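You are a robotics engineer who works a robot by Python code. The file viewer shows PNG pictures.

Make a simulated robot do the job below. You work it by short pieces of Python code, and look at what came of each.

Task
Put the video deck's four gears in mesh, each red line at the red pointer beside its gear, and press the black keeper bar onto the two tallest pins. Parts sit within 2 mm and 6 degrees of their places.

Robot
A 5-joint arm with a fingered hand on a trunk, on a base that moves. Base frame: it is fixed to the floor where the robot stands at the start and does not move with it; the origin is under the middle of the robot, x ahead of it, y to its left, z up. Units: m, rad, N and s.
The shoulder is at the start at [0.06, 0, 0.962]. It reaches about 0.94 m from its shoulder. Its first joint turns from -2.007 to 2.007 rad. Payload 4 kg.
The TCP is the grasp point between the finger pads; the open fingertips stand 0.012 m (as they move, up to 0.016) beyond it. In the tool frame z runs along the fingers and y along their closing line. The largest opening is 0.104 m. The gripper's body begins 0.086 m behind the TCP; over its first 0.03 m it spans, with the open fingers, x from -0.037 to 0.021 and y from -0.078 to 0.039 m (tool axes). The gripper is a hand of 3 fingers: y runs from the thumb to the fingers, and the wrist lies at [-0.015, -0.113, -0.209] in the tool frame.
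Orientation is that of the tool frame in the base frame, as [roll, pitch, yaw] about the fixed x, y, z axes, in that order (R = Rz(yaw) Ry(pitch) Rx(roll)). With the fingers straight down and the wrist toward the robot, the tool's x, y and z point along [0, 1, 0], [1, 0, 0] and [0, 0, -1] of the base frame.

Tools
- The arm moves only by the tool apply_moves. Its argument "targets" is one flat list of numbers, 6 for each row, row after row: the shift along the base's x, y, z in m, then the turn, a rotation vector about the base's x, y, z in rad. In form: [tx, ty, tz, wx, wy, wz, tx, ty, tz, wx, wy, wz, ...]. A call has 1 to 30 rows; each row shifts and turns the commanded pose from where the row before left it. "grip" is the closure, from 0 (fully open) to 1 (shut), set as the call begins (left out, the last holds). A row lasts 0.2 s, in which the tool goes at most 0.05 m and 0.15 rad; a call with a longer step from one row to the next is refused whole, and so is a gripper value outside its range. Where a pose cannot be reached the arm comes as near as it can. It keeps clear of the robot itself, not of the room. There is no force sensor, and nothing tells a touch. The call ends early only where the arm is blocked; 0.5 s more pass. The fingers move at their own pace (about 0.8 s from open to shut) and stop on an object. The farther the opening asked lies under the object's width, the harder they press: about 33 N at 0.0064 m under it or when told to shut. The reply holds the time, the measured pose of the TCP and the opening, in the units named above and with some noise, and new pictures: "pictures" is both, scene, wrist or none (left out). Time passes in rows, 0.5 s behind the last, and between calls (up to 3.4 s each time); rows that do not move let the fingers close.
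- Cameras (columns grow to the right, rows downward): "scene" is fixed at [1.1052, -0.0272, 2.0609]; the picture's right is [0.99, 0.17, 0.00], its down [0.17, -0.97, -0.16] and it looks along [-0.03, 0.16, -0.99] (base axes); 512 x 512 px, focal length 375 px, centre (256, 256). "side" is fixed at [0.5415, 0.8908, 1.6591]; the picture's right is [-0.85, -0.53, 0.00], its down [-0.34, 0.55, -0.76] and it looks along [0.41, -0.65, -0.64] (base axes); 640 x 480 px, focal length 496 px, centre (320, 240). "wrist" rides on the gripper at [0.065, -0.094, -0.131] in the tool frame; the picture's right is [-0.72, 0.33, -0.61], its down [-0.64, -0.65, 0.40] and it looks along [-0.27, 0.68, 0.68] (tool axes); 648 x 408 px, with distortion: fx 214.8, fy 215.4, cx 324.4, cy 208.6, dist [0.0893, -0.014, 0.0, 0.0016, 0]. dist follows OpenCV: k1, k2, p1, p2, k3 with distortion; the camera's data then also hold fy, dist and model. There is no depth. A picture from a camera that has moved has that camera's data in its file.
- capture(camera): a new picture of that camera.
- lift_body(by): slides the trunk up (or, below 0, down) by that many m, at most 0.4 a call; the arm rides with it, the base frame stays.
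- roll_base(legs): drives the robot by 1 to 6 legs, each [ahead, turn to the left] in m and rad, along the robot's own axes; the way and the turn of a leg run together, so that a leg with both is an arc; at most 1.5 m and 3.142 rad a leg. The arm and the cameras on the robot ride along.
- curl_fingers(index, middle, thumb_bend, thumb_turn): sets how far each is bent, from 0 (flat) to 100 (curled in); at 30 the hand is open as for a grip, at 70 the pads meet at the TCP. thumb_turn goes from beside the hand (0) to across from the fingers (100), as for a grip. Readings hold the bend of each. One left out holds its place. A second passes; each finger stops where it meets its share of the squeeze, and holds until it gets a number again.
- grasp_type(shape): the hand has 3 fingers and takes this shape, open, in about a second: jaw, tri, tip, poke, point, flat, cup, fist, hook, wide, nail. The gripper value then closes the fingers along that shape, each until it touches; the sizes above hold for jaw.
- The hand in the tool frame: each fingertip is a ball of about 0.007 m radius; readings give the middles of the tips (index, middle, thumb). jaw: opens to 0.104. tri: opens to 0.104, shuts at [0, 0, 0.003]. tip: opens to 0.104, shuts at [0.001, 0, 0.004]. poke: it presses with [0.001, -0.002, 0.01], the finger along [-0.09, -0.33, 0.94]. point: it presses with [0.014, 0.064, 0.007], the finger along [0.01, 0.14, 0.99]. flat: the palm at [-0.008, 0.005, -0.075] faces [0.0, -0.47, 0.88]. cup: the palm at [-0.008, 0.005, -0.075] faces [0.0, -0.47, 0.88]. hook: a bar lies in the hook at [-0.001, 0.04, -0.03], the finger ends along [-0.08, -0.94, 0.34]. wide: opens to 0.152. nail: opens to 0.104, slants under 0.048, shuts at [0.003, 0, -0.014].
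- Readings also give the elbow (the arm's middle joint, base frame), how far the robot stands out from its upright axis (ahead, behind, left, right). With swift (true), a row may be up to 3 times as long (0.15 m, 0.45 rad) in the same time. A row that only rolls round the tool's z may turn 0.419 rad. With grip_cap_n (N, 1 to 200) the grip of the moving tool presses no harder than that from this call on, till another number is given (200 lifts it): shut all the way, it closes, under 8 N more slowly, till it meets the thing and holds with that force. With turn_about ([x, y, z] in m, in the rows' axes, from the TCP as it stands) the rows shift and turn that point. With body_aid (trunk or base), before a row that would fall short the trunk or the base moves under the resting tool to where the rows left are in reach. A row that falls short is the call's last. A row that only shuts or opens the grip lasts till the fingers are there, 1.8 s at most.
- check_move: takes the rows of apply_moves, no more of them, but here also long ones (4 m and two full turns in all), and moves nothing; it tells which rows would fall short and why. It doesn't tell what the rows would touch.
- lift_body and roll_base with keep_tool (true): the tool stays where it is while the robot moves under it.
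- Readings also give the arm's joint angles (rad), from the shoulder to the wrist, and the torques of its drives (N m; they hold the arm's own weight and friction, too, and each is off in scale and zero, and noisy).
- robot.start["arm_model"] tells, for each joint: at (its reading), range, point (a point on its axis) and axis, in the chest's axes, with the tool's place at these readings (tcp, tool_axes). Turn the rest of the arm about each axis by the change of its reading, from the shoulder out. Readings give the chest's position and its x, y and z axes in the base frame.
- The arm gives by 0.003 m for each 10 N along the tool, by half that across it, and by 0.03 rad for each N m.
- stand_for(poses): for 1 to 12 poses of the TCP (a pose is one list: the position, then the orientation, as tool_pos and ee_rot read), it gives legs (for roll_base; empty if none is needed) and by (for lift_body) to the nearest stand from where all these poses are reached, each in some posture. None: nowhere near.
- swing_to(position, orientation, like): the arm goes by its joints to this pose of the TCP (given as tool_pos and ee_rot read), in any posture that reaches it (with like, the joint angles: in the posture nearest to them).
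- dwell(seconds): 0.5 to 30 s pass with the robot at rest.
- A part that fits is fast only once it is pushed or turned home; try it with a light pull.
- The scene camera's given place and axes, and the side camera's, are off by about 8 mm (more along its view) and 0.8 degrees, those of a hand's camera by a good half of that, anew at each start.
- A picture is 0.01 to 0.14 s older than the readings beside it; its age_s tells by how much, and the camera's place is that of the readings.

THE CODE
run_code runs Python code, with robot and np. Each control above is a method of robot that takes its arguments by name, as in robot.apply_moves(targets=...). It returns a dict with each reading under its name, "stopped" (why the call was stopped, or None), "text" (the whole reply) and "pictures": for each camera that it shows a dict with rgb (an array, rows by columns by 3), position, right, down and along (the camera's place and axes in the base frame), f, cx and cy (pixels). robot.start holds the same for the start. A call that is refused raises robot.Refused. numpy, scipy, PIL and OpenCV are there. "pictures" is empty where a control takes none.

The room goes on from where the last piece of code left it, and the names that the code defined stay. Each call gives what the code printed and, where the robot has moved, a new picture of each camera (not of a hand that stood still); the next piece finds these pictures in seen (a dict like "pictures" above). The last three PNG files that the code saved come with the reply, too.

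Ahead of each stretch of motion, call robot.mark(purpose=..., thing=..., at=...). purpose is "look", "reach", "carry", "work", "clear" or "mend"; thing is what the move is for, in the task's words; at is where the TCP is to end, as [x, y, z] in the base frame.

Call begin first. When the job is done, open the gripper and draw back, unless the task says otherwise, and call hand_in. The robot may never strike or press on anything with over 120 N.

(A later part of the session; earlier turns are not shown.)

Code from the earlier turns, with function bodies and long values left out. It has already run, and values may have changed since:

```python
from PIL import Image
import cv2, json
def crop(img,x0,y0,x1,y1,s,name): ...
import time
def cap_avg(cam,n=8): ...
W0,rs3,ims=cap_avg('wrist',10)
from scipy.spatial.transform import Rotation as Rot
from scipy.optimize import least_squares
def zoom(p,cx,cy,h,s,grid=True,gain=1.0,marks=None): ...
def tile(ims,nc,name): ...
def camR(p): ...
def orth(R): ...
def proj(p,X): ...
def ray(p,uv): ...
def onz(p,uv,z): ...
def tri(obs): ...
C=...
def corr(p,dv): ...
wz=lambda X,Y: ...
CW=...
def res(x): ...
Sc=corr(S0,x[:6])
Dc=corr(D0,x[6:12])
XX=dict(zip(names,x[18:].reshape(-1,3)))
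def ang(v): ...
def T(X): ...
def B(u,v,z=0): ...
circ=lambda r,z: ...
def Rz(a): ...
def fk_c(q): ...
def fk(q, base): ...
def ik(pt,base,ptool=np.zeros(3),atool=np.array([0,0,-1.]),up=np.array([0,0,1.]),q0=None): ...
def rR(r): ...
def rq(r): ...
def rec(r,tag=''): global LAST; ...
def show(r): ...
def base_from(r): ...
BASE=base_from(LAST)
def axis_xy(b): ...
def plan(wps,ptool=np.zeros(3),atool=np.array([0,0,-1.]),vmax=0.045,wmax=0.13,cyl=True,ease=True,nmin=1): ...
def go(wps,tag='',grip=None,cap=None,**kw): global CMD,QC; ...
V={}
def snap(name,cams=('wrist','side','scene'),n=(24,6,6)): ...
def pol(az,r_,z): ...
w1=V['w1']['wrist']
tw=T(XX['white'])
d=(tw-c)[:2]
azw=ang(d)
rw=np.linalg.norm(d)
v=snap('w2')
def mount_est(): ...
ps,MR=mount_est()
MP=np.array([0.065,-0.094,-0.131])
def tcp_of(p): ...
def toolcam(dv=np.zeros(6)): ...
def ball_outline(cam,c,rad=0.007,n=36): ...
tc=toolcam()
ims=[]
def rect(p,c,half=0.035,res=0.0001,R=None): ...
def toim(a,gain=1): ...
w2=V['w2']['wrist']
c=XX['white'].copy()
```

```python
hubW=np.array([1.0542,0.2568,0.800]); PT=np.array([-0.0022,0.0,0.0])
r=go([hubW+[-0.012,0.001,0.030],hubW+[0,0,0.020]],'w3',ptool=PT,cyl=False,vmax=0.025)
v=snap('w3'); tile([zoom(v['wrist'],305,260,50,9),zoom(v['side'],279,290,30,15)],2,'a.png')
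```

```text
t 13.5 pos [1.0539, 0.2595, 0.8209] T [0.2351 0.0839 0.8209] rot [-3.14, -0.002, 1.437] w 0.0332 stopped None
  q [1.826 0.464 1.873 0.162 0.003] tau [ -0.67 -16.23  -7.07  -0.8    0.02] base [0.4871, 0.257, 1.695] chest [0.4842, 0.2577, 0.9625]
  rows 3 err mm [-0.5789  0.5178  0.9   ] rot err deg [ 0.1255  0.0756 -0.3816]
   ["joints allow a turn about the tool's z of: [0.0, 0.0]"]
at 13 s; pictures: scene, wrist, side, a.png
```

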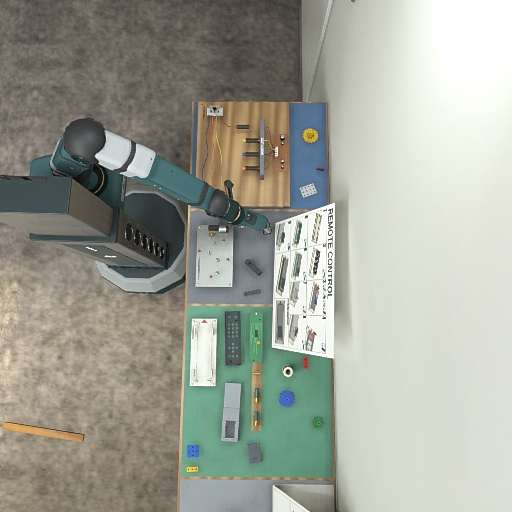

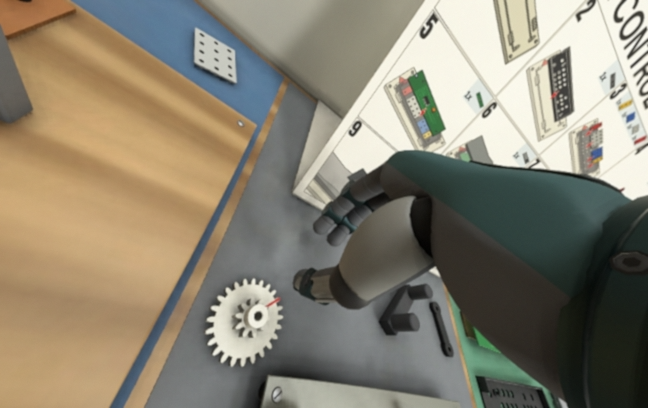

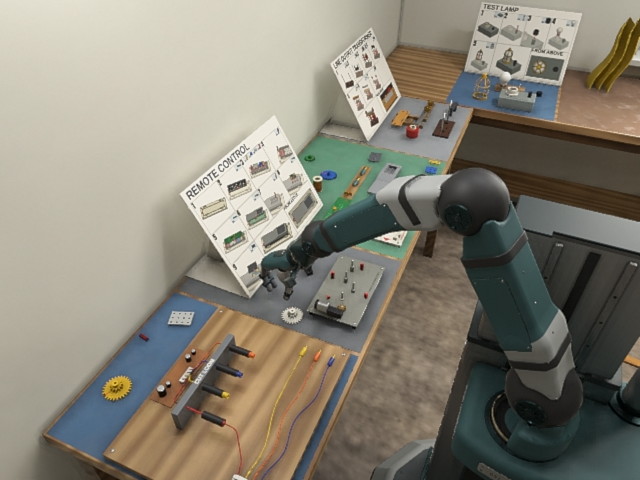

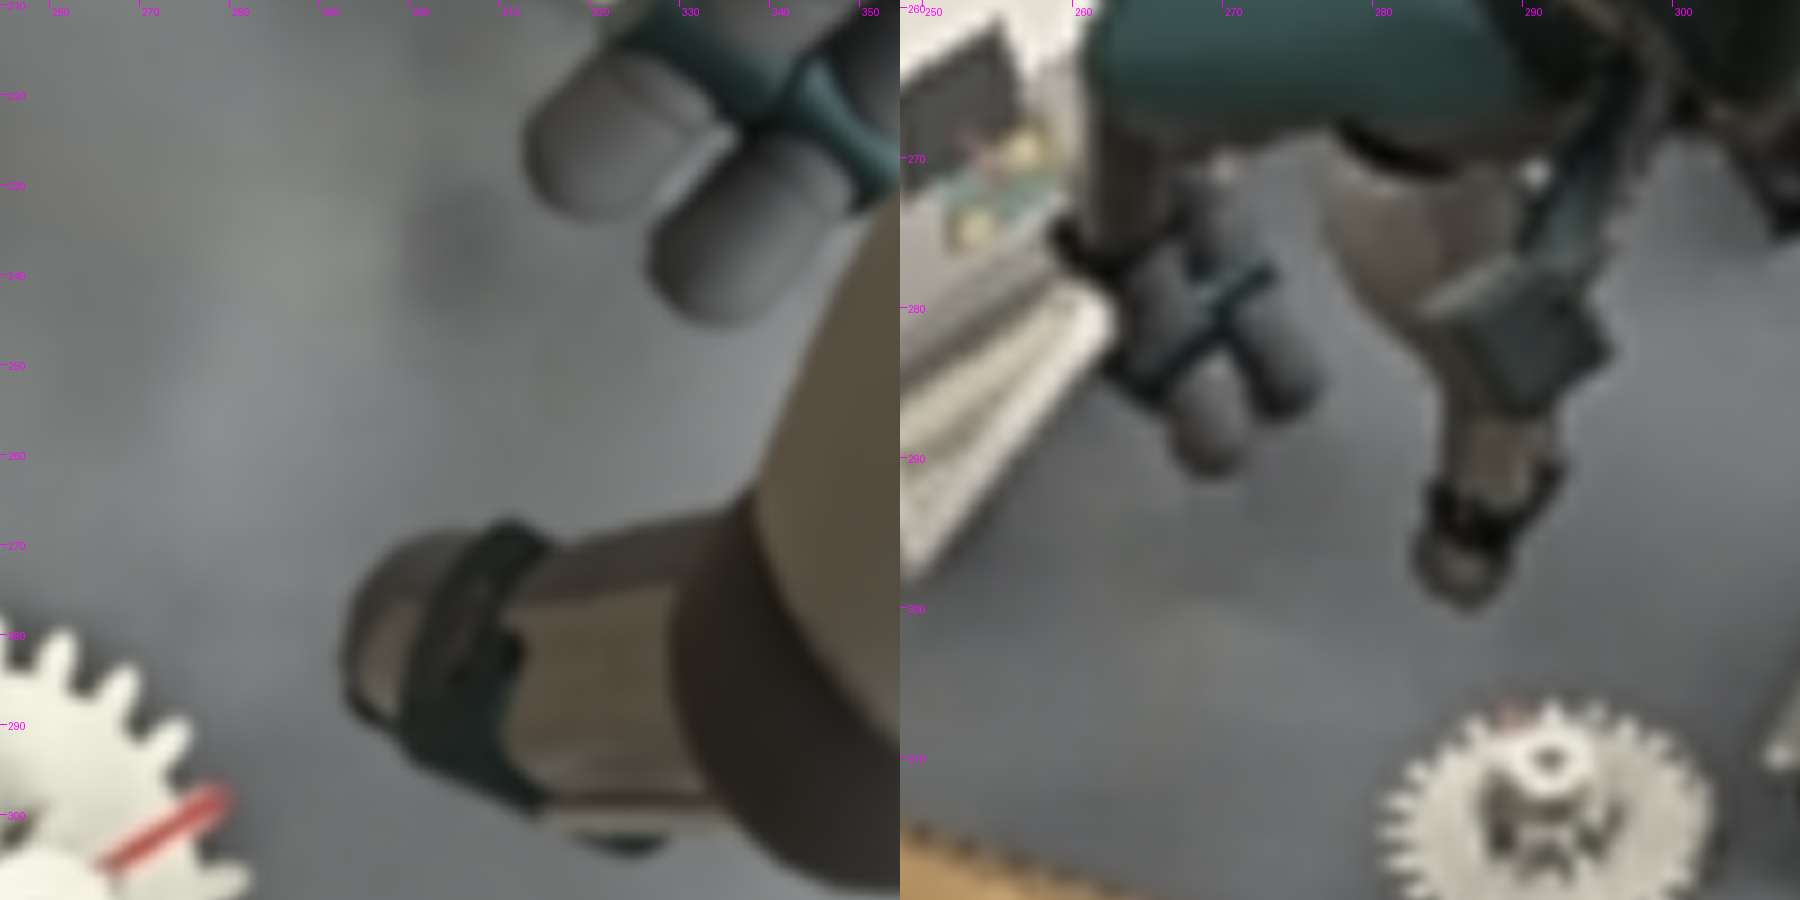

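```python
v=V['w3']
tile([zoom(v['wrist'],246,322,50,9),zoom(v['side'],292,313,20,22)],2,'a.png')
tile([zoom(v['scene'],245,232,30,14),zoom(V['w2']['scene'],245,232,30,14)],2,'b.png')
d=np.abs(v['side']['f32']-V['w2']['side']['f32']).mean(2); toim(d*4).resize((1280,960)).save('c.png')
print(LAST['text'])
```

```text
t: 13.5
tool_pos: [1.0539, 0.2595, 0.8209]
ee_rot: [-3.14, -0.002, 1.437]
width: 0.0332
shape: jaw
bend: [57.0, 58.0, 58.0, 100.0]
fingertips: [[0.0062, 0.0239, 0.0039], [-0.0107, 0.0231, 0.0032], [0.0002, -0.0246, 0.0035]]
joint angles: [1.826, 0.464, 0.0, 1.873, 0.0, 0.162, 0.003]
joint torques: [-0.67, -16.23, 0.1, -7.07, -0.1, -0.8, 0.02]
elbow: [0.6628, 0.2953, 1.2463]
joints allow a turn about the tool's z of: [0.0, 0.0]
trunk travel left (down, up): [-0.475, 0.515]
robot x, y, heading: [0.4871, 0.257, 1.695]
stands out: [0.286, 0.286, 0.326, 0.623]
chest position: [0.4842, 0.2577, 0.9625]
chest axes: [[-0.1258, 0.9921, 0.0001], [-0.9921, -0.1258, -0.0001], [-0.0001, -0.0001, 1.0]]
at 13 s; pictures: a.png, b.png, c.png
```

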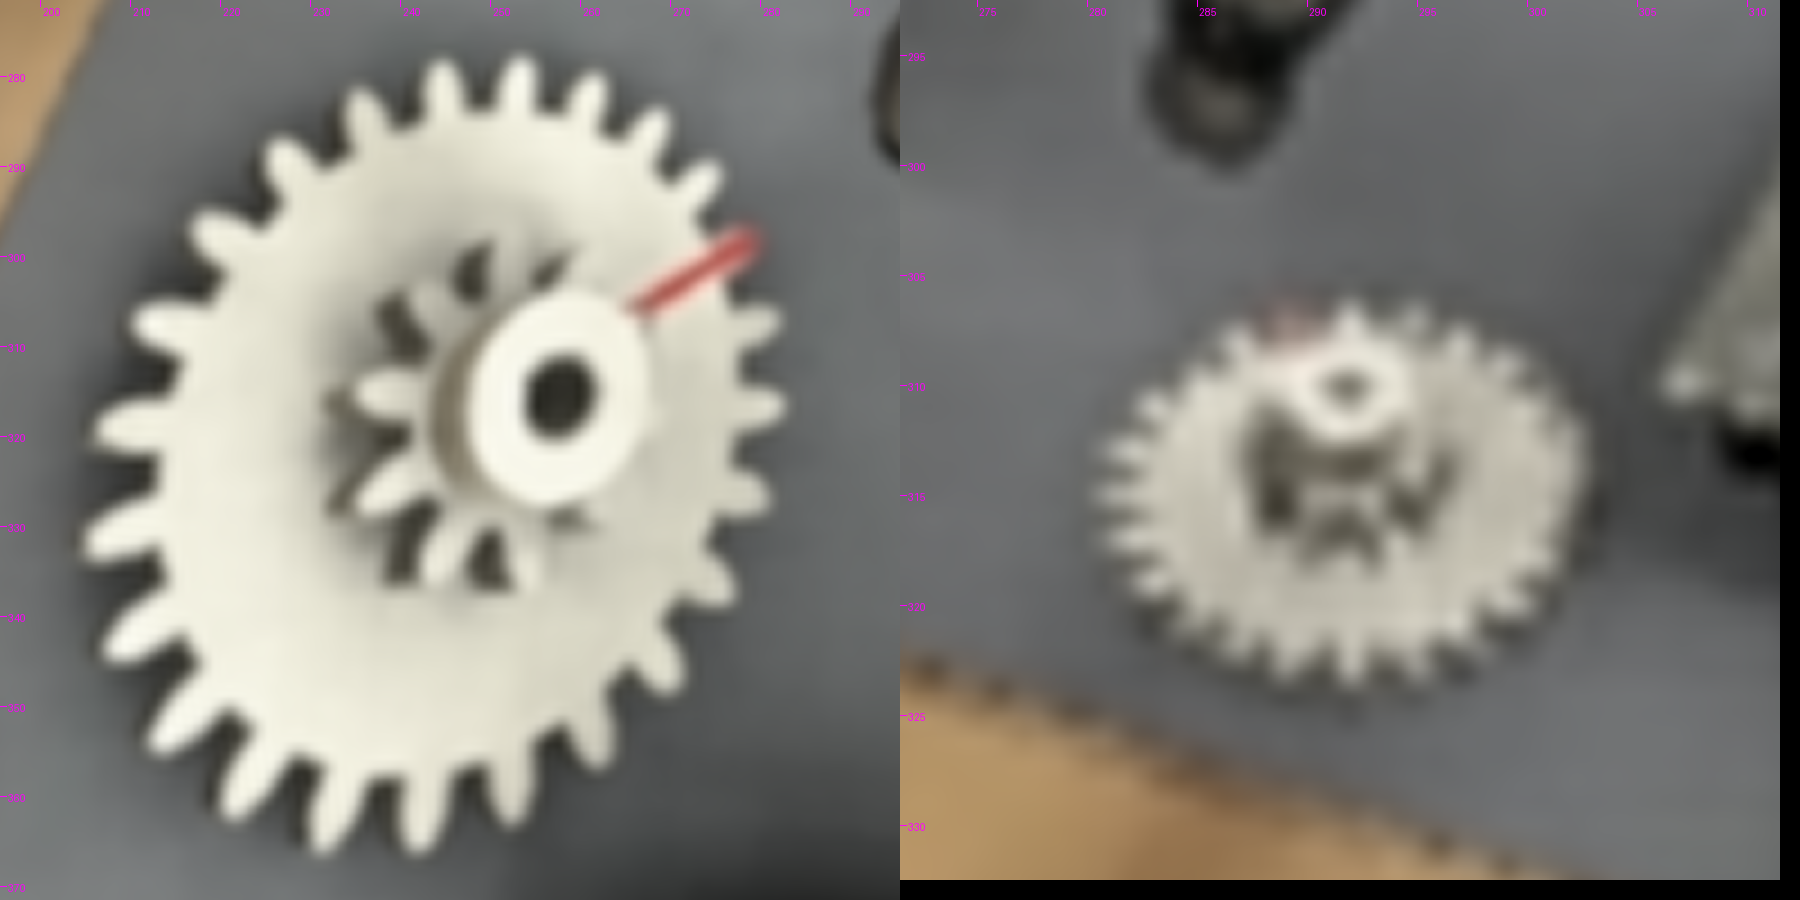

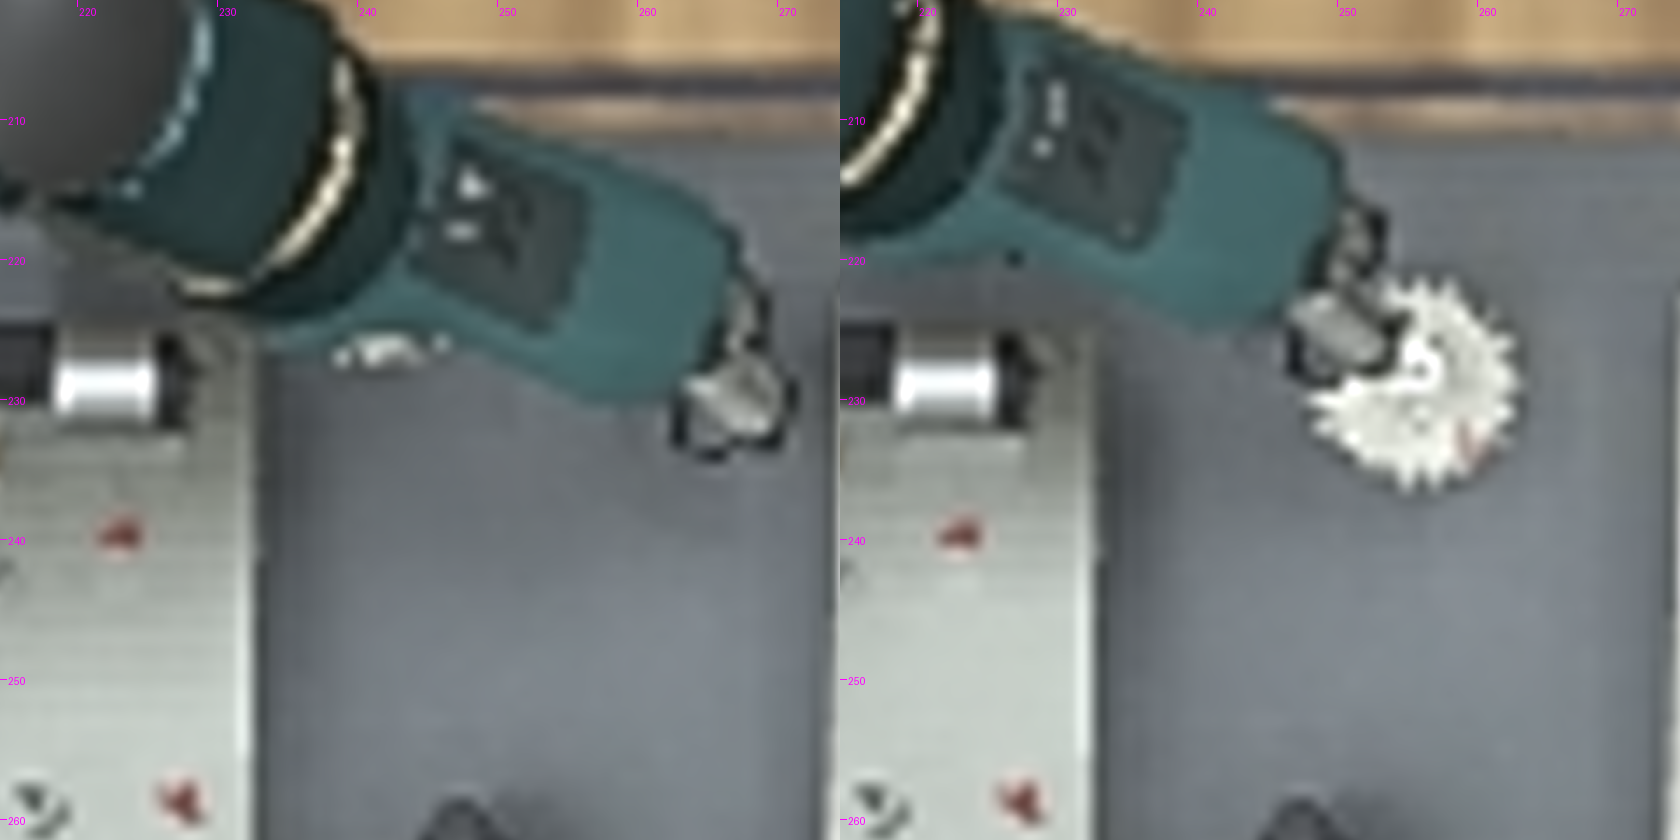

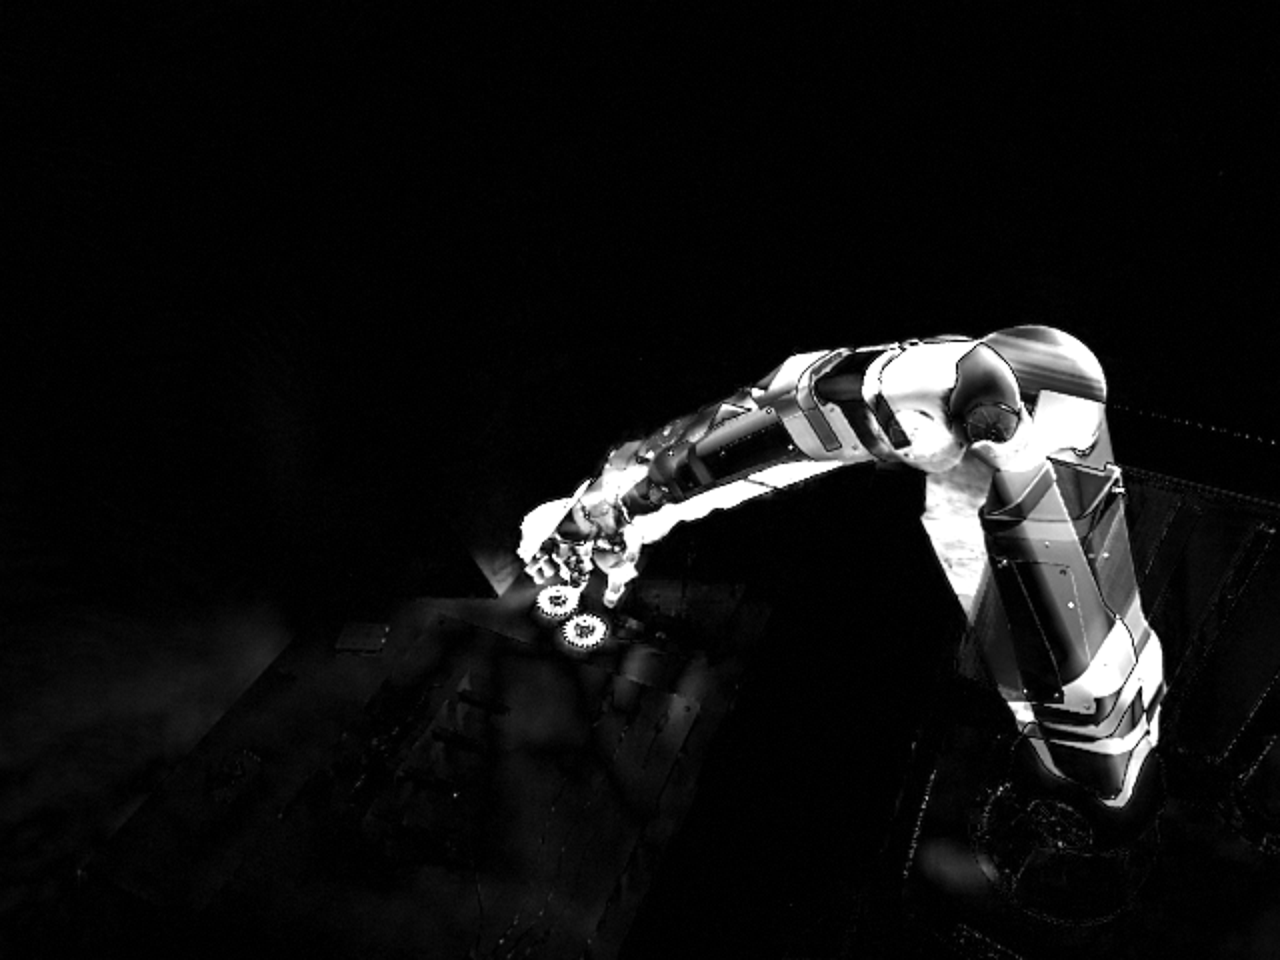

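```python
import os,shutil
print(os.cpu_count(),shutil.which('gcc'))
from scipy.ndimage import gaussian_filter
def circle(r,n=24,c=(0,0)): a=np.arange(n)*2*np.pi/n; return np.c_[c[0]+r*np.cos(a),c[1]+r*np.sin(a)]
def gear_poly(N,ro,rr,wr,wp,wt,ph=0):
    rp=ro-0.002
    t=np.array([[np.sqrt(rr*rr-wr*wr/4),-wr/2],[rp,-wp/2],[ro,-wt/2],[ro,wt/2],[rp,wp/2],[np.sqrt(rr*rr-wr*wr/4),wr/2]])
    out=[]
    for k in range(N):
        a=ph+2*np.pi*k/N;c,s=np.cos(a),np.sin(a);out.append(t@np.array([[c,s],[-s,c]]))
    return np.vstack(out)
def prism(poly,z0,z1,mat,top=None,poly1=None):
    """-> (lower ring, upper ring, side material, top material); ccw polygon"""
    p1=poly if poly1 is None else poly1
    return [np.c_[poly,np.full(len(poly),z0)],np.c_[p1,np.full(len(poly),z1)],mat,top or mat+'_t']
def place(prs,p,R): return [[a@R.T+p,b@R.T+p,m,t] for a,b,m,t in prs]
SS=6
def raster(cam,roi,prs,ss=SS):
    """painter's order = list order; returns the face map and each face's material and normal"""
    x0,y0,x1,y1=roi; fm=np.zeros(((y1-y0)*ss,(x1-x0)*ss),np.uint16); info=[('bg',None)]
    for a,b,m,t in prs:
        n=len(a); uv=proj(cam,np.vstack([a,b]))
        if uv[:,0].max()<x0-2 or uv[:,0].min()>x1+2 or uv[:,1].max()<y0-2 or uv[:,1].min()>y1+2: continue
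        uv=np.round(((uv-[x0-.5,y0-.5])*ss-.5)*16).astype(np.int32); ua,ub=uv[:n],uv[n:]
        if m is not None:
            a2=np.roll(a,-1,0); nr=np.cross(a2-a,b-a); nr/=np.linalg.norm(nr,axis=1)[:,None]+1e-15
            mid=(a+a2)/2; dv=cam['position']-mid; vis=np.nonzero((nr*dv).sum(1)>0)[0]
            vis=vis[np.argsort(-np.linalg.norm(dv[vis,:2],axis=1))]
            Q=np.stack([ua,np.roll(ua,-1,0),np.roll(ub,-1,0),ub],1)
            for i in vis:
                info.append((m,nr[i])); cv2.fillConvexPoly(fm,Q[i],len(info)-1,cv2.LINE_8,4)
        info.append((t,None)); cv2.fillPoly(fm,[ub],len(info)-1,cv2.LINE_8,4)
    return fm,info
def basis(cam,roi,prs,sig,ss=SS):
    fm,info=raster(cam,roi,prs,ss); ch={}; ent=[]
    for i,(m,nr) in enumerate(info):
        ent.append((i,ch.setdefault(m,len(ch)),1.0))
        if nr is not None:
            ent.append((i,ch.setdefault(m+'x',len(ch)),nr[0])); ent.append((i,ch.setdefault(m+'y',len(ch)),nr[1]))
    L=np.zeros((len(info),len(ch)),np.float32)
    for i,j,w in ent: L[i,j]=w
    from scipy.sparse import csr_matrix
    H,W=fm.shape[0]//ss*2,fm.shape[1]//ss*2; k=ss//2
    key=(H,W,k)
    if key not in _PI: _PI[key]=((np.arange(H*k)//k)[:,None]*W+(np.arange(W*k)//k)[None,:]).ravel()
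    Bs=(csr_matrix((np.full(fm.size,1/k/k,np.float32),(_PI[key],fm.ravel())),shape=(H*W,len(info)))@L).reshape(H,W,-1)
    Bs=gaussian_filter(Bs,(2*sig,2*sig,0),mode='nearest')
    return Bs.reshape(H//2,2,W//2,2,-1).mean((1,3)),list(ch)
_PI={}
def photo(cam,img,roi,prs,sig,mask=None,hp=2.5,full=False,ss=SS):
    x0,y0,x1,y1=roi; I=img[y0:y1,x0:x1].astype(np.float32); Bs,ch=basis(cam,roi,prs,sig,ss)
    m=np.ones(I.shape[:2],np.float32) if mask is None else mask[y0:y1,x0:x1].astype(np.float32)
    den=gaussian_filter(m,hp)[...,None]+1e-6
    H=lambda A:(A-0.9*gaussian_filter(A*m[...,None],(hp,hp,0))/den)*m[...,None]
    A=H(Bs).reshape(-1,len(ch)).astype(float);y=H(I).reshape(-1,3).astype(float)
    co=np.linalg.solve(A.T@A+1e-3*np.eye(len(ch)),A.T@y); r=y-A@co
    if full: return r.reshape(I.shape),Bs@co,I,dict(zip(ch,co))
    return r.ravel()
def lm(f,x0,steps,iters=10,scale=12.,prior=None,verbose=False):
    """robust Gauss-Newton with central differences; prior: function giving extra residuals"""
    x=np.array(x0,float);steps=np.array(steps,float);lam=1e-3
    pf=(lambda x:np.zeros(0)) if prior is None else prior
    cost=lambda r,x:np.sum(2*scale**2*(np.sqrt(1+(r/scale)**2)-1))+np.sum(pf(x)**2)
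    r=f(x);c=cost(r,x);E=np.diag(steps)
    for it in range(iters):
        J=np.array([(f(x+e)-f(x-e))/2 for e in E]).T; Jp=np.array([(pf(x+e)-pf(x-e))/2 for e in E]).T
        w=1/np.sqrt(1+(r/scale)**2); Hh=J.T@(J*w[:,None])+Jp.T@Jp; g=J.T@(w*r)+Jp.T@pf(x); ok=False
        for k in range(5):
            d=-np.linalg.solve(Hh+lam*np.diag(np.diag(Hh))+1e-9*np.eye(len(x)),g); xn=x+d*steps; rn=f(xn); cn=cost(rn,xn)
            if cn<c: ok=True;break
            lam=lam*6+1e-3
        if not ok: break
        dc=c-cn;x,r,c=xn,rn,cn;lam/=8
        if verbose: print(it,c,np.abs(d).max())
        if np.abs(d).max()<0.05: break
    sd=np.sqrt(np.diag(np.linalg.inv(Hh+1e-9*np.eye(len(x))))*c/max((r!=0).sum(),1))*steps
    return x,c,sd
def gear_model(g,tag='g'):
    N=g['N'];ro=g['ro'];P_=[prism(gear_poly(N,ro,ro-g['td'],g['wr'],g['wp'],g['wt']),0,g['h1'],tag+'w')]
    w=g['lw']/2; P_.append(prism(np.array([[g.get('l0',.007),-w],[ro-.0002,-w],[ro-.0002,w],[g.get('l0',.007),w]]),g['h1'],g['h1'],None,tag+'red'))
    z=g['h1']
    if g.get('Np'):
        P_.append(prism(gear_poly(g['Np'],g['rop'],g['rop']-g['td'],g['wrp'],g['wp'],g['wt'],g['php']),z,g['h2'],tag+'p'));z=g['h2']
    P_.append(prism(circle(g['rh']),z,g['h3'],tag+'h'))
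    P_.append(prism(circle(g['rb'],16),g['h3'],g['h3'],None,tag+'hole'))
    return P_
def cmp_img(cam,img,roi,prs,sig,mask=None,s=8):
    r,M,I,co=photo(cam,img,roi,prs,sig,mask,full=True)
    up=lambda A:toim(cv2.resize(A.astype(np.float32),None,fx=s,fy=s,interpolation=cv2.INTER_CUBIC))
    return [up(I),up(M),up(128+3*r)]
w3=V['w3']['wrist']
hx,_=tri([(w3,(257.8,315.5)),(Dc,(291.8,310.0))]);print(hx,_,onz(w3,(257.8,315.5),0.8))
GW=dict(N=24,ro=.026,td=.0045,wr=.003,wp=.0025,wt=.0012,h1=.004,h2=.009,h3=.018,Np=10,rop=.012,wrp=.003,php=0,rh=.0065,rb=.0024,lw=.0016)
hx=onz(w3,(257.8,315.5),0.8); a0=ang(onz(w3,(278,298.5),.786)-hx);print(a0)
roi=(196,270,290,374); t0=time.time()
tile(cmp_img(w3,w3['f32'],roi,place(gear_model(GW),hx-[0,0,.018],Rz(np.radians(a0))),0.6,s=6),3,'a.png');print(time.time()-t0)
```

```text
2 None
[1.0002 0.2776 0.8008] [array([-0.38, -1.17]), array([ 0.32, -0.07])] [0.9998 0.2768 0.8   ]
-39.47800839197902
0.4476189613342285
at 13 s; pictures: a.png
```

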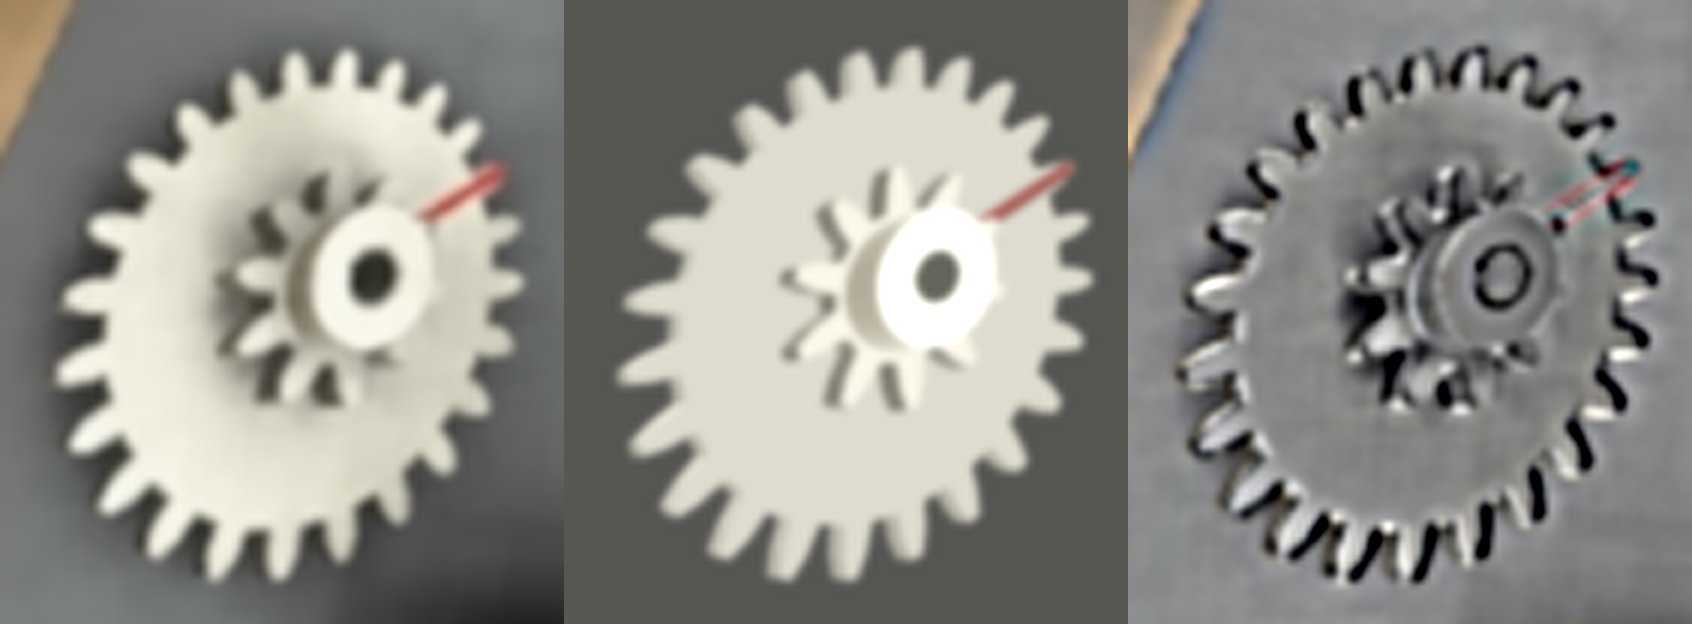

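```python
keys=['td','wr','wp','wt','h1','h2','h3','wrp','php','rh','rb','lw']
def mk(x,keys,g0): g=dict(g0); g.update(dict(zip(keys,x))); return g
def poseR(x): return Rot.from_rotvec([x[4],x[5],0]).as_matrix()@Rz(x[3])
def f(x):
    g=mk(x[7:],keys,GW); R=poseR(x)
    return photo(w3,w3['f32'],roi,place(gear_model(g),x[:3]-R@[0,0,g['h1']],R),x[6])
x0=np.r_[hx-[0,0,.014],np.radians(a0-1.5),0,0,.6,[GW[k] for k in keys]]
st=np.r_[[1.5e-4]*3,.005,.006,.006,.05,[.01 if k=='php' else 1.5e-4 for k in keys]]
t0=time.time()
x,c,sd=lm(f,x0,st,iters=10,prior=lambda x:np.r_[x[4:6]/.01*30],verbose=True)
print(time.time()-t0); print(x[:7],sd[:7]); print({k:round(v*1e3,2) for k,v in zip(keys,x[7:])})
GW=mk(x[7:],keys,GW); xw3=x.copy()
tile(cmp_img(w3,w3['f32'],roi,place(gear_model(GW),x[:3]-poseR(x)@[0,0,GW['h1']],poseR(x)),x[6],s=6),3,'a.png')
```

```text
0 1591976.3491411414 8.488373240623051
1 1145082.402168855 9.536171376118611
2 1100541.6673912075 3.8450508979663733
3 1100077.0329825522 0.7389968474722883
4 1099904.246352135 0.25513079448270193
5 1096230.06187297 0.23190162304124692
6 1094838.6196711885 0.34634367655785425
7 1094548.3438310977 0.018635973660699377
16.271265745162964
[ 0.9997  0.277   0.785  -0.7004  0.0008  0.0066  0.6901] [0.     0.     0.     0.0001 0.0003 0.0003 0.0036]
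{'td': np.float64(4.24), 'wr': np.float64(2.81), 'wp': np.float64(2.93), 'wt': np.float64(1.05), 'h1': np.float64(0.59), 'h2': np.float64(8.1), 'h3': np.float64(15.87), 'wrp': np.float64(2.98), 'php': np.float64(-1.74), 'rh': np.float64(6.65), 'rb': np.float64(2.64), 'lw': np.float64(1.52)}
at 13 s; pictures: a.png
```

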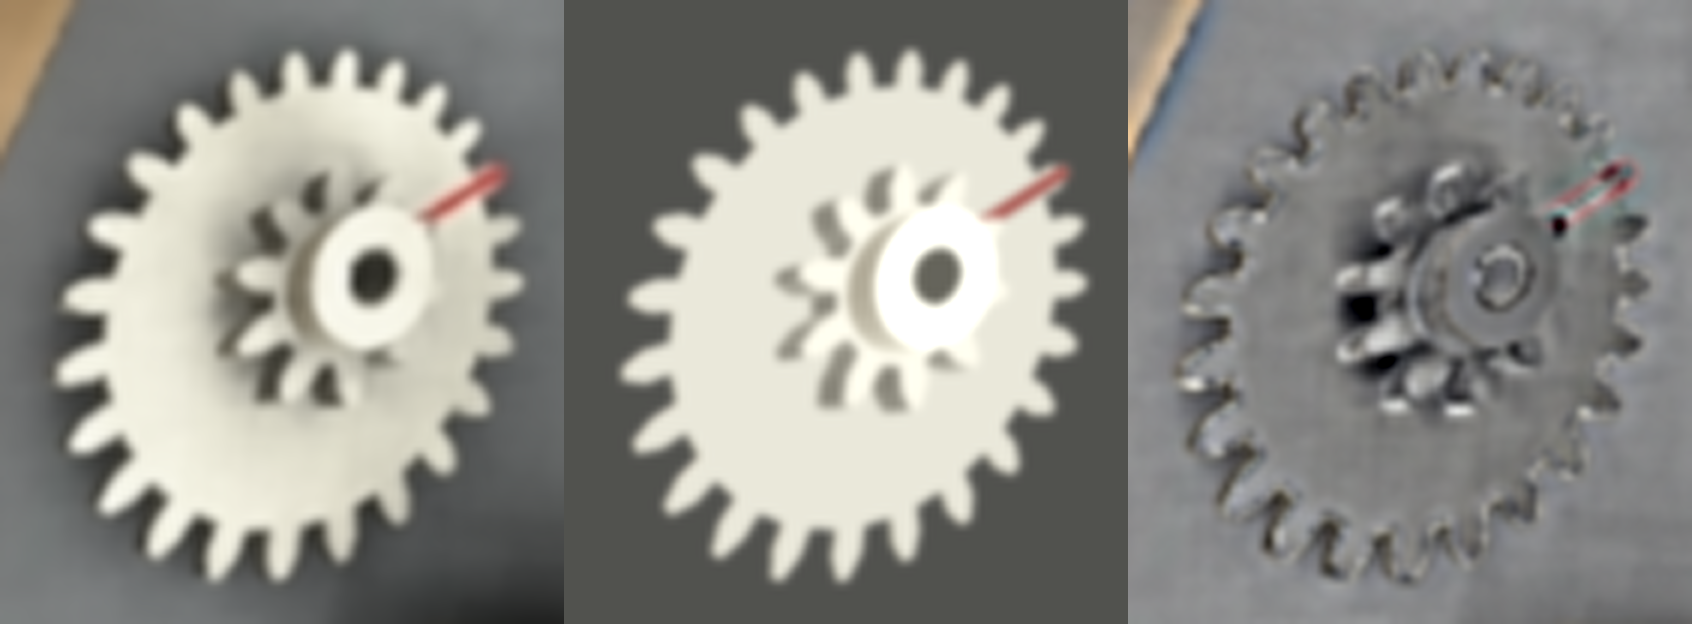

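```python
from scipy.ndimage import map_coordinates
def edge_pts(p,c,r0,angs,w=3.5):
    out=[];g=p['f32']
    for a in np.radians(angs):
        d=np.array([np.cos(a),np.sin(a)]);t=np.arange(r0-w,r0+w,.1);P_=np.asarray(c)+t[:,None]*d
        I=np.stack([map_coordinates(g[...,k],[P_[:,1],P_[:,0]],order=3) for k in range(3)],1).mean(1)
        G=np.gradient(I);i=np.argmax(G); sel=(np.abs(t-t[i])<1.0);wt=np.maximum(G[sel]-.5*G[i],0)
        out.append(np.asarray(c)+d*(t[sel]@wt/wt.sum()))
    return np.array(out)
obs=[];ims=[]
for n,k,angs in[('start',0,range(90,215,10)),('start',1,range(80,215,10)),('w3',0,range(70,215,10)),('w3',1,range(70,215,10))]:
    ft=np.array(V[n]['read']['fingertips'][k]);c=proj(tc,ft)[0];e=edge_pts(V[n]['wrist'],c,7.7,angs,2.5);obs.append((ft,e))
    ims.append(zoom(V[n]['wrist'],*c,14,14,marks=[tuple(q) for q in e]))
tile(ims,4,'a.png')
def tipres(dv,rad):
    cam=toolcam(dv);r=[]
    for ft,e in obs:
        d=ray(cam,e);w_=ft-cam['position'];r+=list(np.linalg.norm(np.cross(d,w_),axis=1)-rad)
    return np.array(r)
o=least_squares(lambda x:np.r_[tipres(x[:6],x[6])/.0003,x[:3]/.003,x[3:6]/.005,(x[6]-.007)/.0003],np.r_[np.zeros(6),.007])
print(o.x*1e3,np.sqrt(np.diag(np.linalg.inv(o.jac.T@o.jac)))*1e3,tipres(o.x[:6],o.x[6]).std()*1e3)
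DV=o.x[:6]
```

```text
[-1.3373  6.447   3.5548  8.3864 -3.5888 12.5349  6.9168] [0.7908 0.5468 1.0077 3.9853 4.2839 2.9683 0.1259] 0.2628548703617447
at 13 s; pictures: a.png
```

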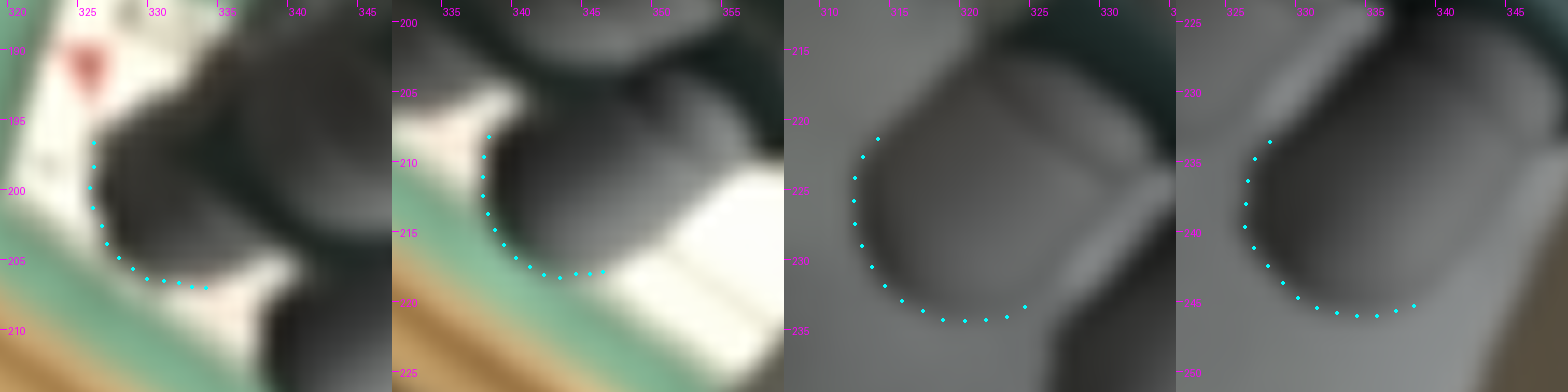

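```python
hubW=np.r_[xw3[:2],xw3[2]+0.0153]
robot.mark(purpose='reach',thing='white gear',at=[float(hubW[0]),float(hubW[1]),0.803])
PT=np.array([-0.0022,-0.001,0.0])
r=go([hubW+[0.027,-0.010,0.027],hubW+[0,0,0.019]],'w4',ptool=PT,cyl=False,vmax=0.02)
v=snap('w4'); tile([zoom(v['wrist'],300,262,50,9),zoom(v['side'],292,308,30,15)],2,'a.png')
```

```text
t 14.6 pos [1.0016, 0.2801, 0.8197] T [0.1869 0.1128 0.8197] rot [3.138, -0.004, 1.465] w 0.0332 stopped None
  q [1.798 0.34  2.077 0.077 0.005] tau [ -1.18 -13.48  -7.26  -0.69   0.05] base [0.4871, 0.257, 1.695] chest [0.4842, 0.2577, 0.9625]
  rows 4 err mm [0.7251 1.0618 0.3564] rot err deg [ 0.2066 -0.2285 -0.2074]
   ["joints allow a turn about the tool's z of: [0.0, 0.0]"]
at 15 s; pictures: scene, wrist, side, a.png
```

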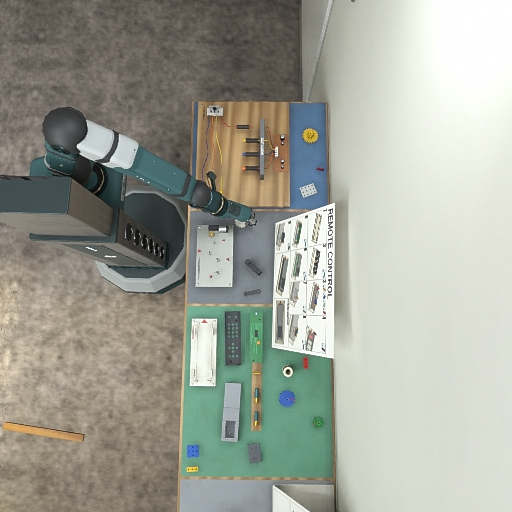

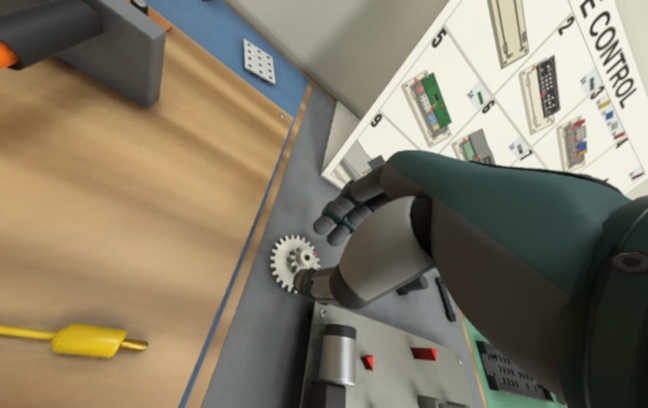

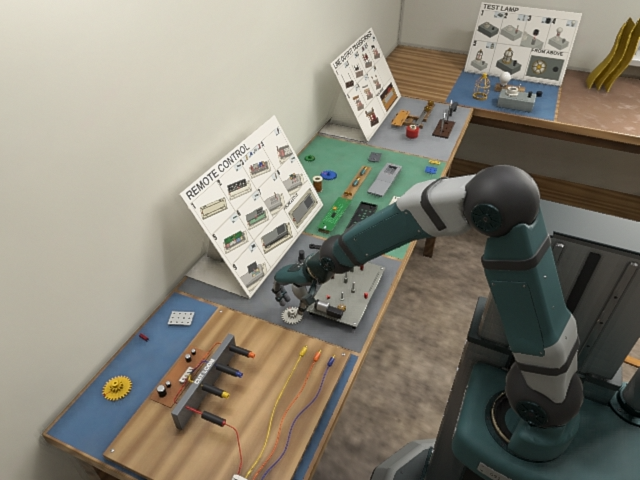

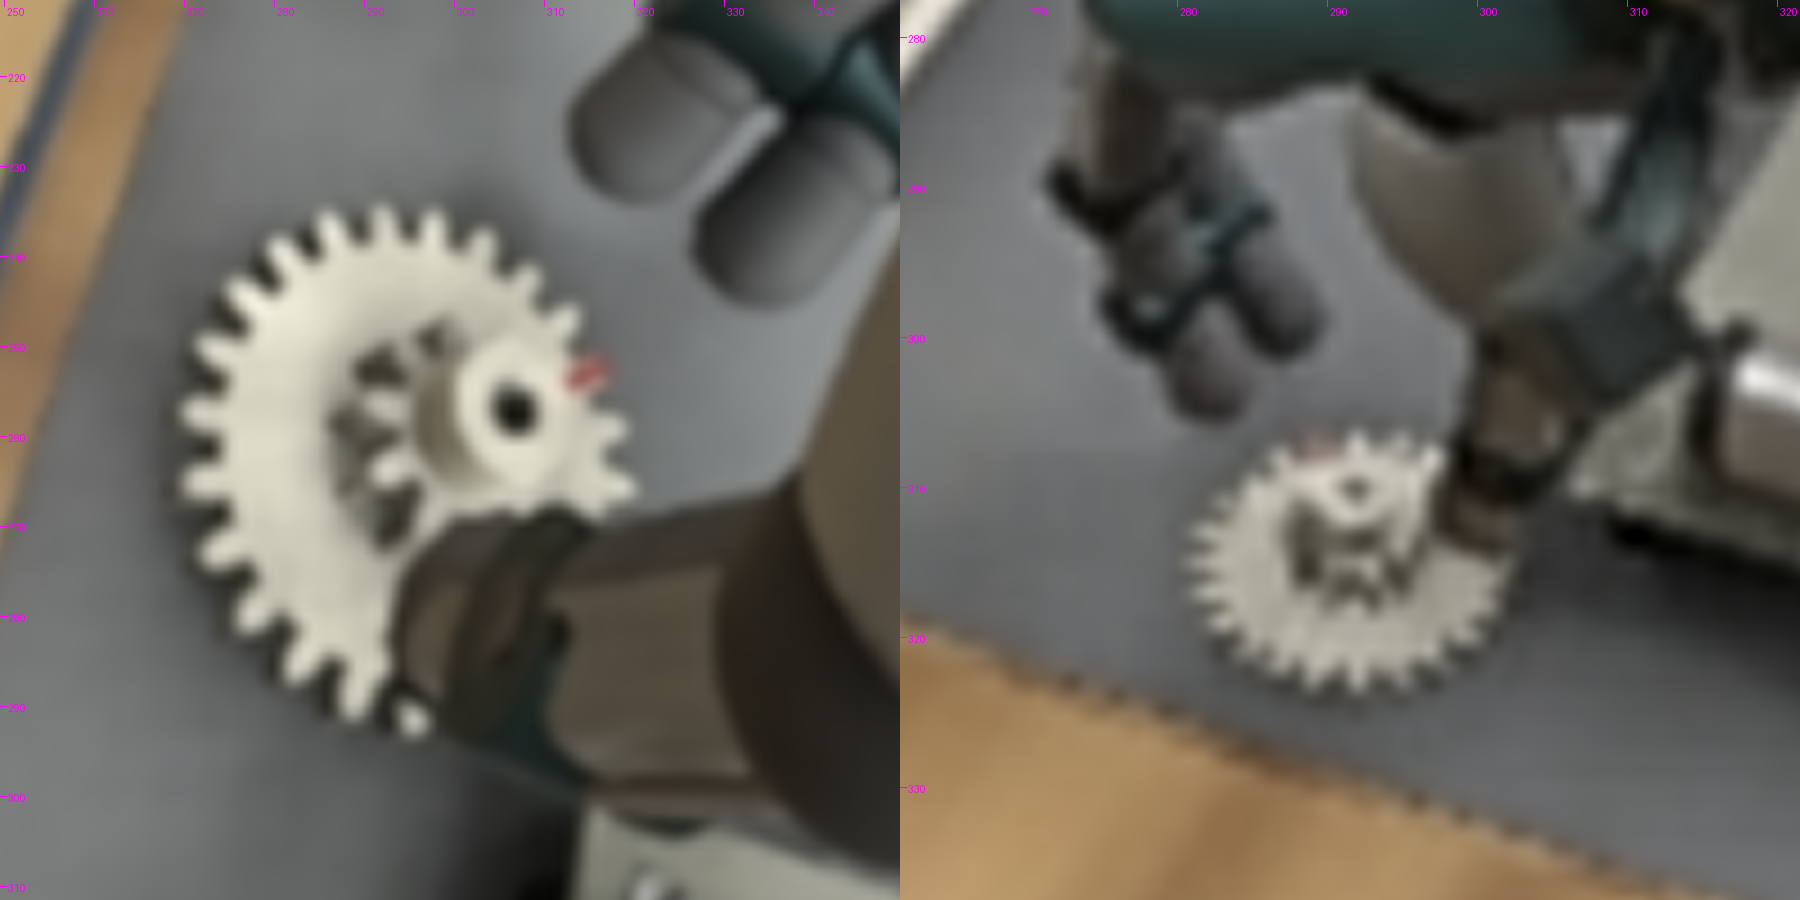

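```python
def pmask(polys,shape=(408,648),grow=1):
    m=np.zeros(shape,np.uint8)
    for pl in polys: cv2.fillPoly(m,[np.round(np.array(pl)).astype(np.int32)],1)
    if grow: m=cv2.dilate(m,np.ones((2*grow+1,2*grow+1),np.uint8))
    return (1-m).astype(np.float32)
HM33=pmask([[(292,286),(293,276),(299,269),(310,266),(316,268),(338,264),(350,230),(420,200),(420,320),(330,305),(300,296)],[(311,226),(315,217),(330,200),(380,170),(400,220),(345,242),(335,247),(326,242),(325,233),(318,235)]])
GW['h1'],GW['h2'],GW['h3']=0.004,0.004+0.0075,0.004+0.0153
def fit_gear(cam,img,g,x0,mask,sig=.69,tiltsd=None,zsd=None,iters=8,roi=None,extra=[],scale=12.):
    if roi is None:
        uv=proj(cam,np.vstack([a[k] for a in place(gear_model(g),x0[:3]-poseR(x0)@[0,0,g['h1']],poseR(x0)) for k in(0,1)]))
        roi=(max(int(uv[:,0].min())-5,0),max(int(uv[:,1].min())-5,0),min(int(uv[:,0].max())+7,img.shape[1]),min(int(uv[:,1].max())+7,img.shape[0]))
    mdl=gear_model(g)
    M=lambda x:extra+place(mdl,x[:3]-poseR(x)@[0,0,g['h1']],poseR(x))
    x0=np.array(x0[:6],float)
    pr=lambda x:np.r_[(x[4:6]-x0[4:6])/(tiltsd or 1e3)*30,(x[2]-x0[2])/(zsd or 1e3)*30]
    sc=np.linalg.norm(x0[:3]-cam['position'])/cam['f']/0.0008
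    x,c,sd=lm(lambda x:photo(cam,img,roi,M(x),sig,mask),x0,np.r_[[1.5e-4]*3,.005,.006,.006]*sc,iters=iters,prior=pr,scale=scale)
    return x,c,sd,cmp_img(cam,img,roi,M(x),sig,mask,s=max(2,int(520/(roi[2]-roi[0]))))
def fmt(x): return f"xyz {x[:3].round(5)} yaw {np.degrees(x[3]):.2f} tilt {np.degrees(x[4:6]).round(2)}"
w4=V['w4']['wrist']
x3,c,sd,im3=fit_gear(w3,w3['f32'],GW,xw3,HM33);print(fmt(x3),sd)
x4,c,sd,im4=fit_gear(w4,w4['f32'],GW,xw3,HM33);print(fmt(x4),sd)
tile(im3+im4,3,'a.png')
def closest(p1,X1,p2,X2):
    return tri([(p1,proj(p1,X1)[0]),(p2,proj(p2,X2)[0])])
print(closest(w3,x3[:3],w4,x4[:3]))
for n in('w3','w4'): print(n,tcp_of(V[n]['wrist'])[0],V[n]['read']['tool_pos'],V[n]['cmd'][0],fk(rq(V[n]['read']),BASE)[0])
```

```text
xyz [0.9996 0.2772 0.7855] yaw -40.15 tilt [0.24 0.49] [0.     0.     0.     0.0001 0.0003 0.0003]
xyz [1.     0.2791 0.7847] yaw -39.96 tilt [-0.63  1.19] [0.     0.     0.     0.0004 0.0007 0.0007]
(array([1.    , 0.2778, 0.7842]), [array([-1.17, -0.96]), array([0.89, 0.76])])
w3 [1.0532 0.2561 0.82  ] [1.0539, 0.2595, 0.8209] [1.0545 0.259  0.82  ] [1.0531 0.2583 0.8201]
w4 [1.0004 0.2792 0.8196] [1.0016, 0.2801, 0.8197] [1.0009 0.279  0.8193] [1.0006 0.28   0.8196]
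at 15 s; pictures: a.png
```

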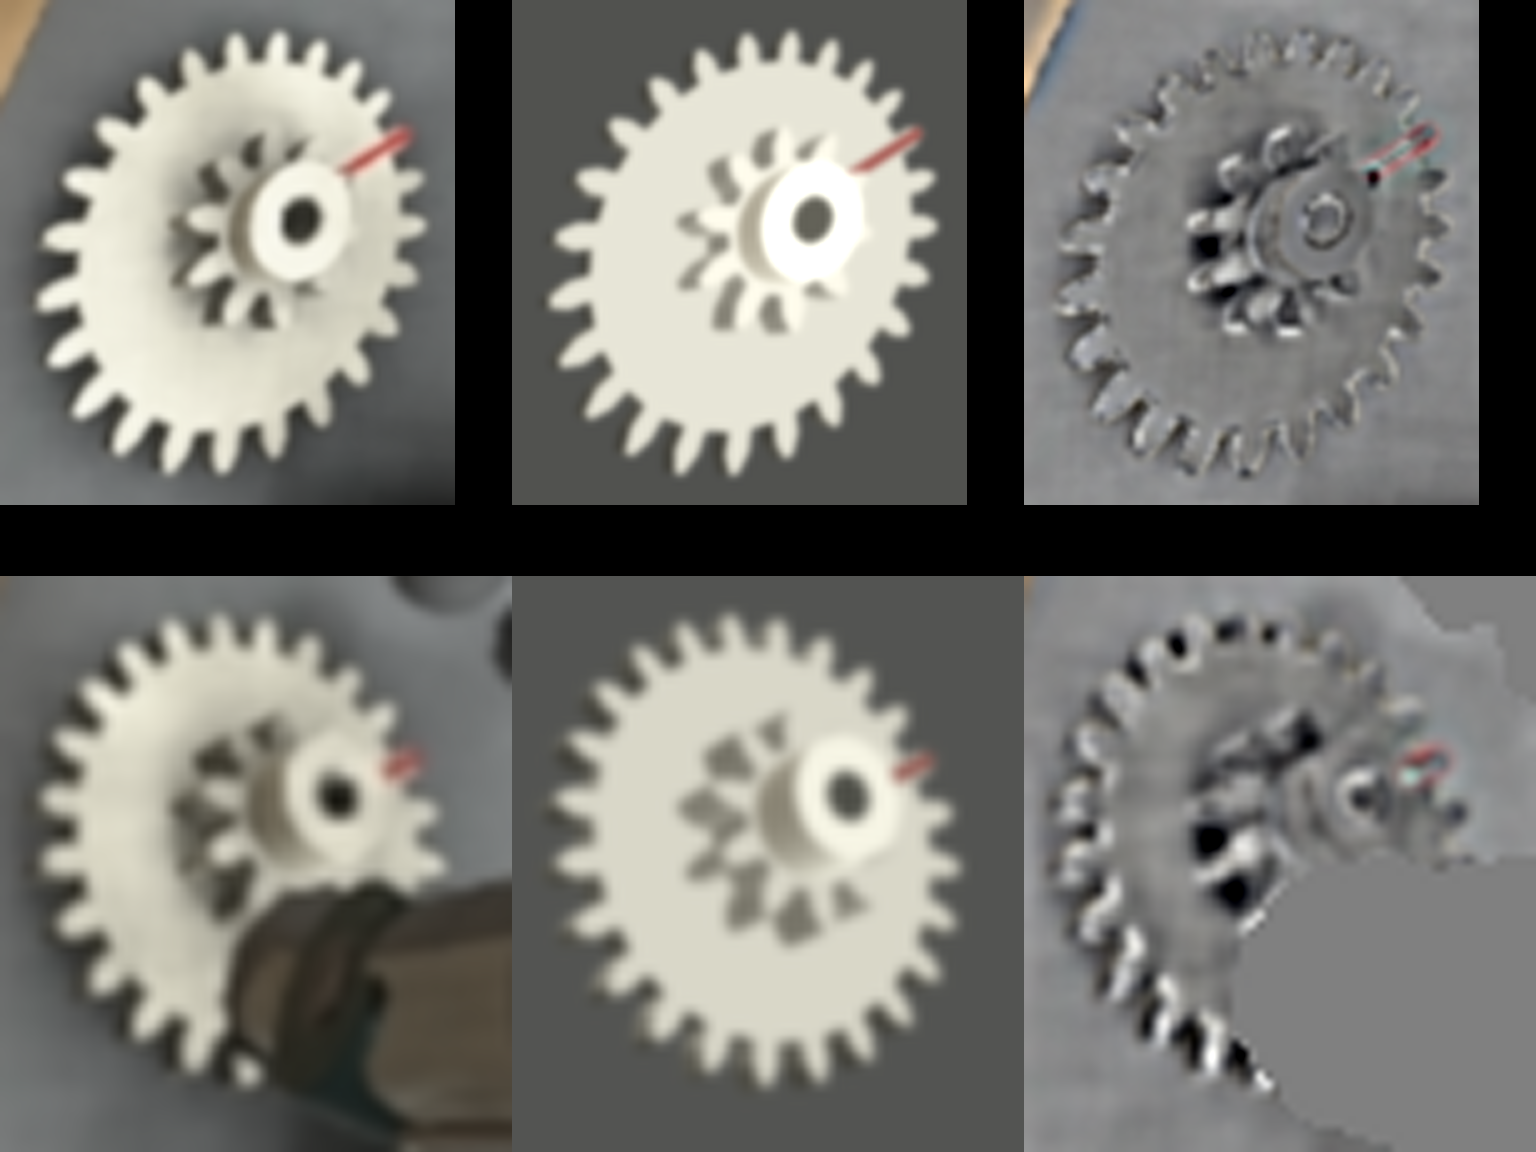

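```python
def toolcam(dv=np.zeros(6)):
    p={k:W0[k] for k in('f','fy','cx','cy','dist')};p['cx']-=.5;p['cy']-=.5;p['position']=MP.copy();p['right'],p['down'],p['along']=MR
    return corr(p,dv)
rayt=np.array([0,.023,.0035])-MP;rayt/=np.linalg.norm(rayt)
o=least_squares(lambda x:np.r_[tipres(np.r_[x[:3],0,0,0],x[3])[26:]/.0003,x[:3]@rayt/.0001,(x[3]-.007)/.0003],np.r_[np.zeros(3),.007]);print(o.x*1e3)
DV=np.r_[o.x[:3],0,0,0]
def wcam(v,dv=None,pose=None):
    p,R=fk(rq(v['read']),v['base']) if pose is None else pose
    t=toolcam(DV if dv is None else dv); t['position']=p+R@t['position']; t['right'],t['down'],t['along']=camR(t)@R.T; t['f32']=v['wrist']['f32']; return t
c3,c4=wcam(V['w3']),wcam(V['w4'])
x3,c,sd,_=fit_gear(c3,c3['f32'],GW,x3,HM33);x4,c,sd,_=fit_gear(c4,c4['f32'],GW,x4,HM33);print(fmt(x3));print(fmt(x4))
Xw,e=closest(c3,x3[:3],c4,x4[:3]);print(Xw,e)
```

```text
[-0.1719  0.5998 -0.6149  7.1327]
xyz [0.9999 0.2783 0.7855] yaw -40.23 tilt [-0.27  0.4 ]
xyz [1.0003 0.2796 0.7855] yaw -40.14 tilt [-0.32  0.43]
[1.0001 0.2791 0.7858] [array([-0.69, -0.59]), array([0.53, 0.46])]
at 15 s; pictures: none, as the robot has not moved
```

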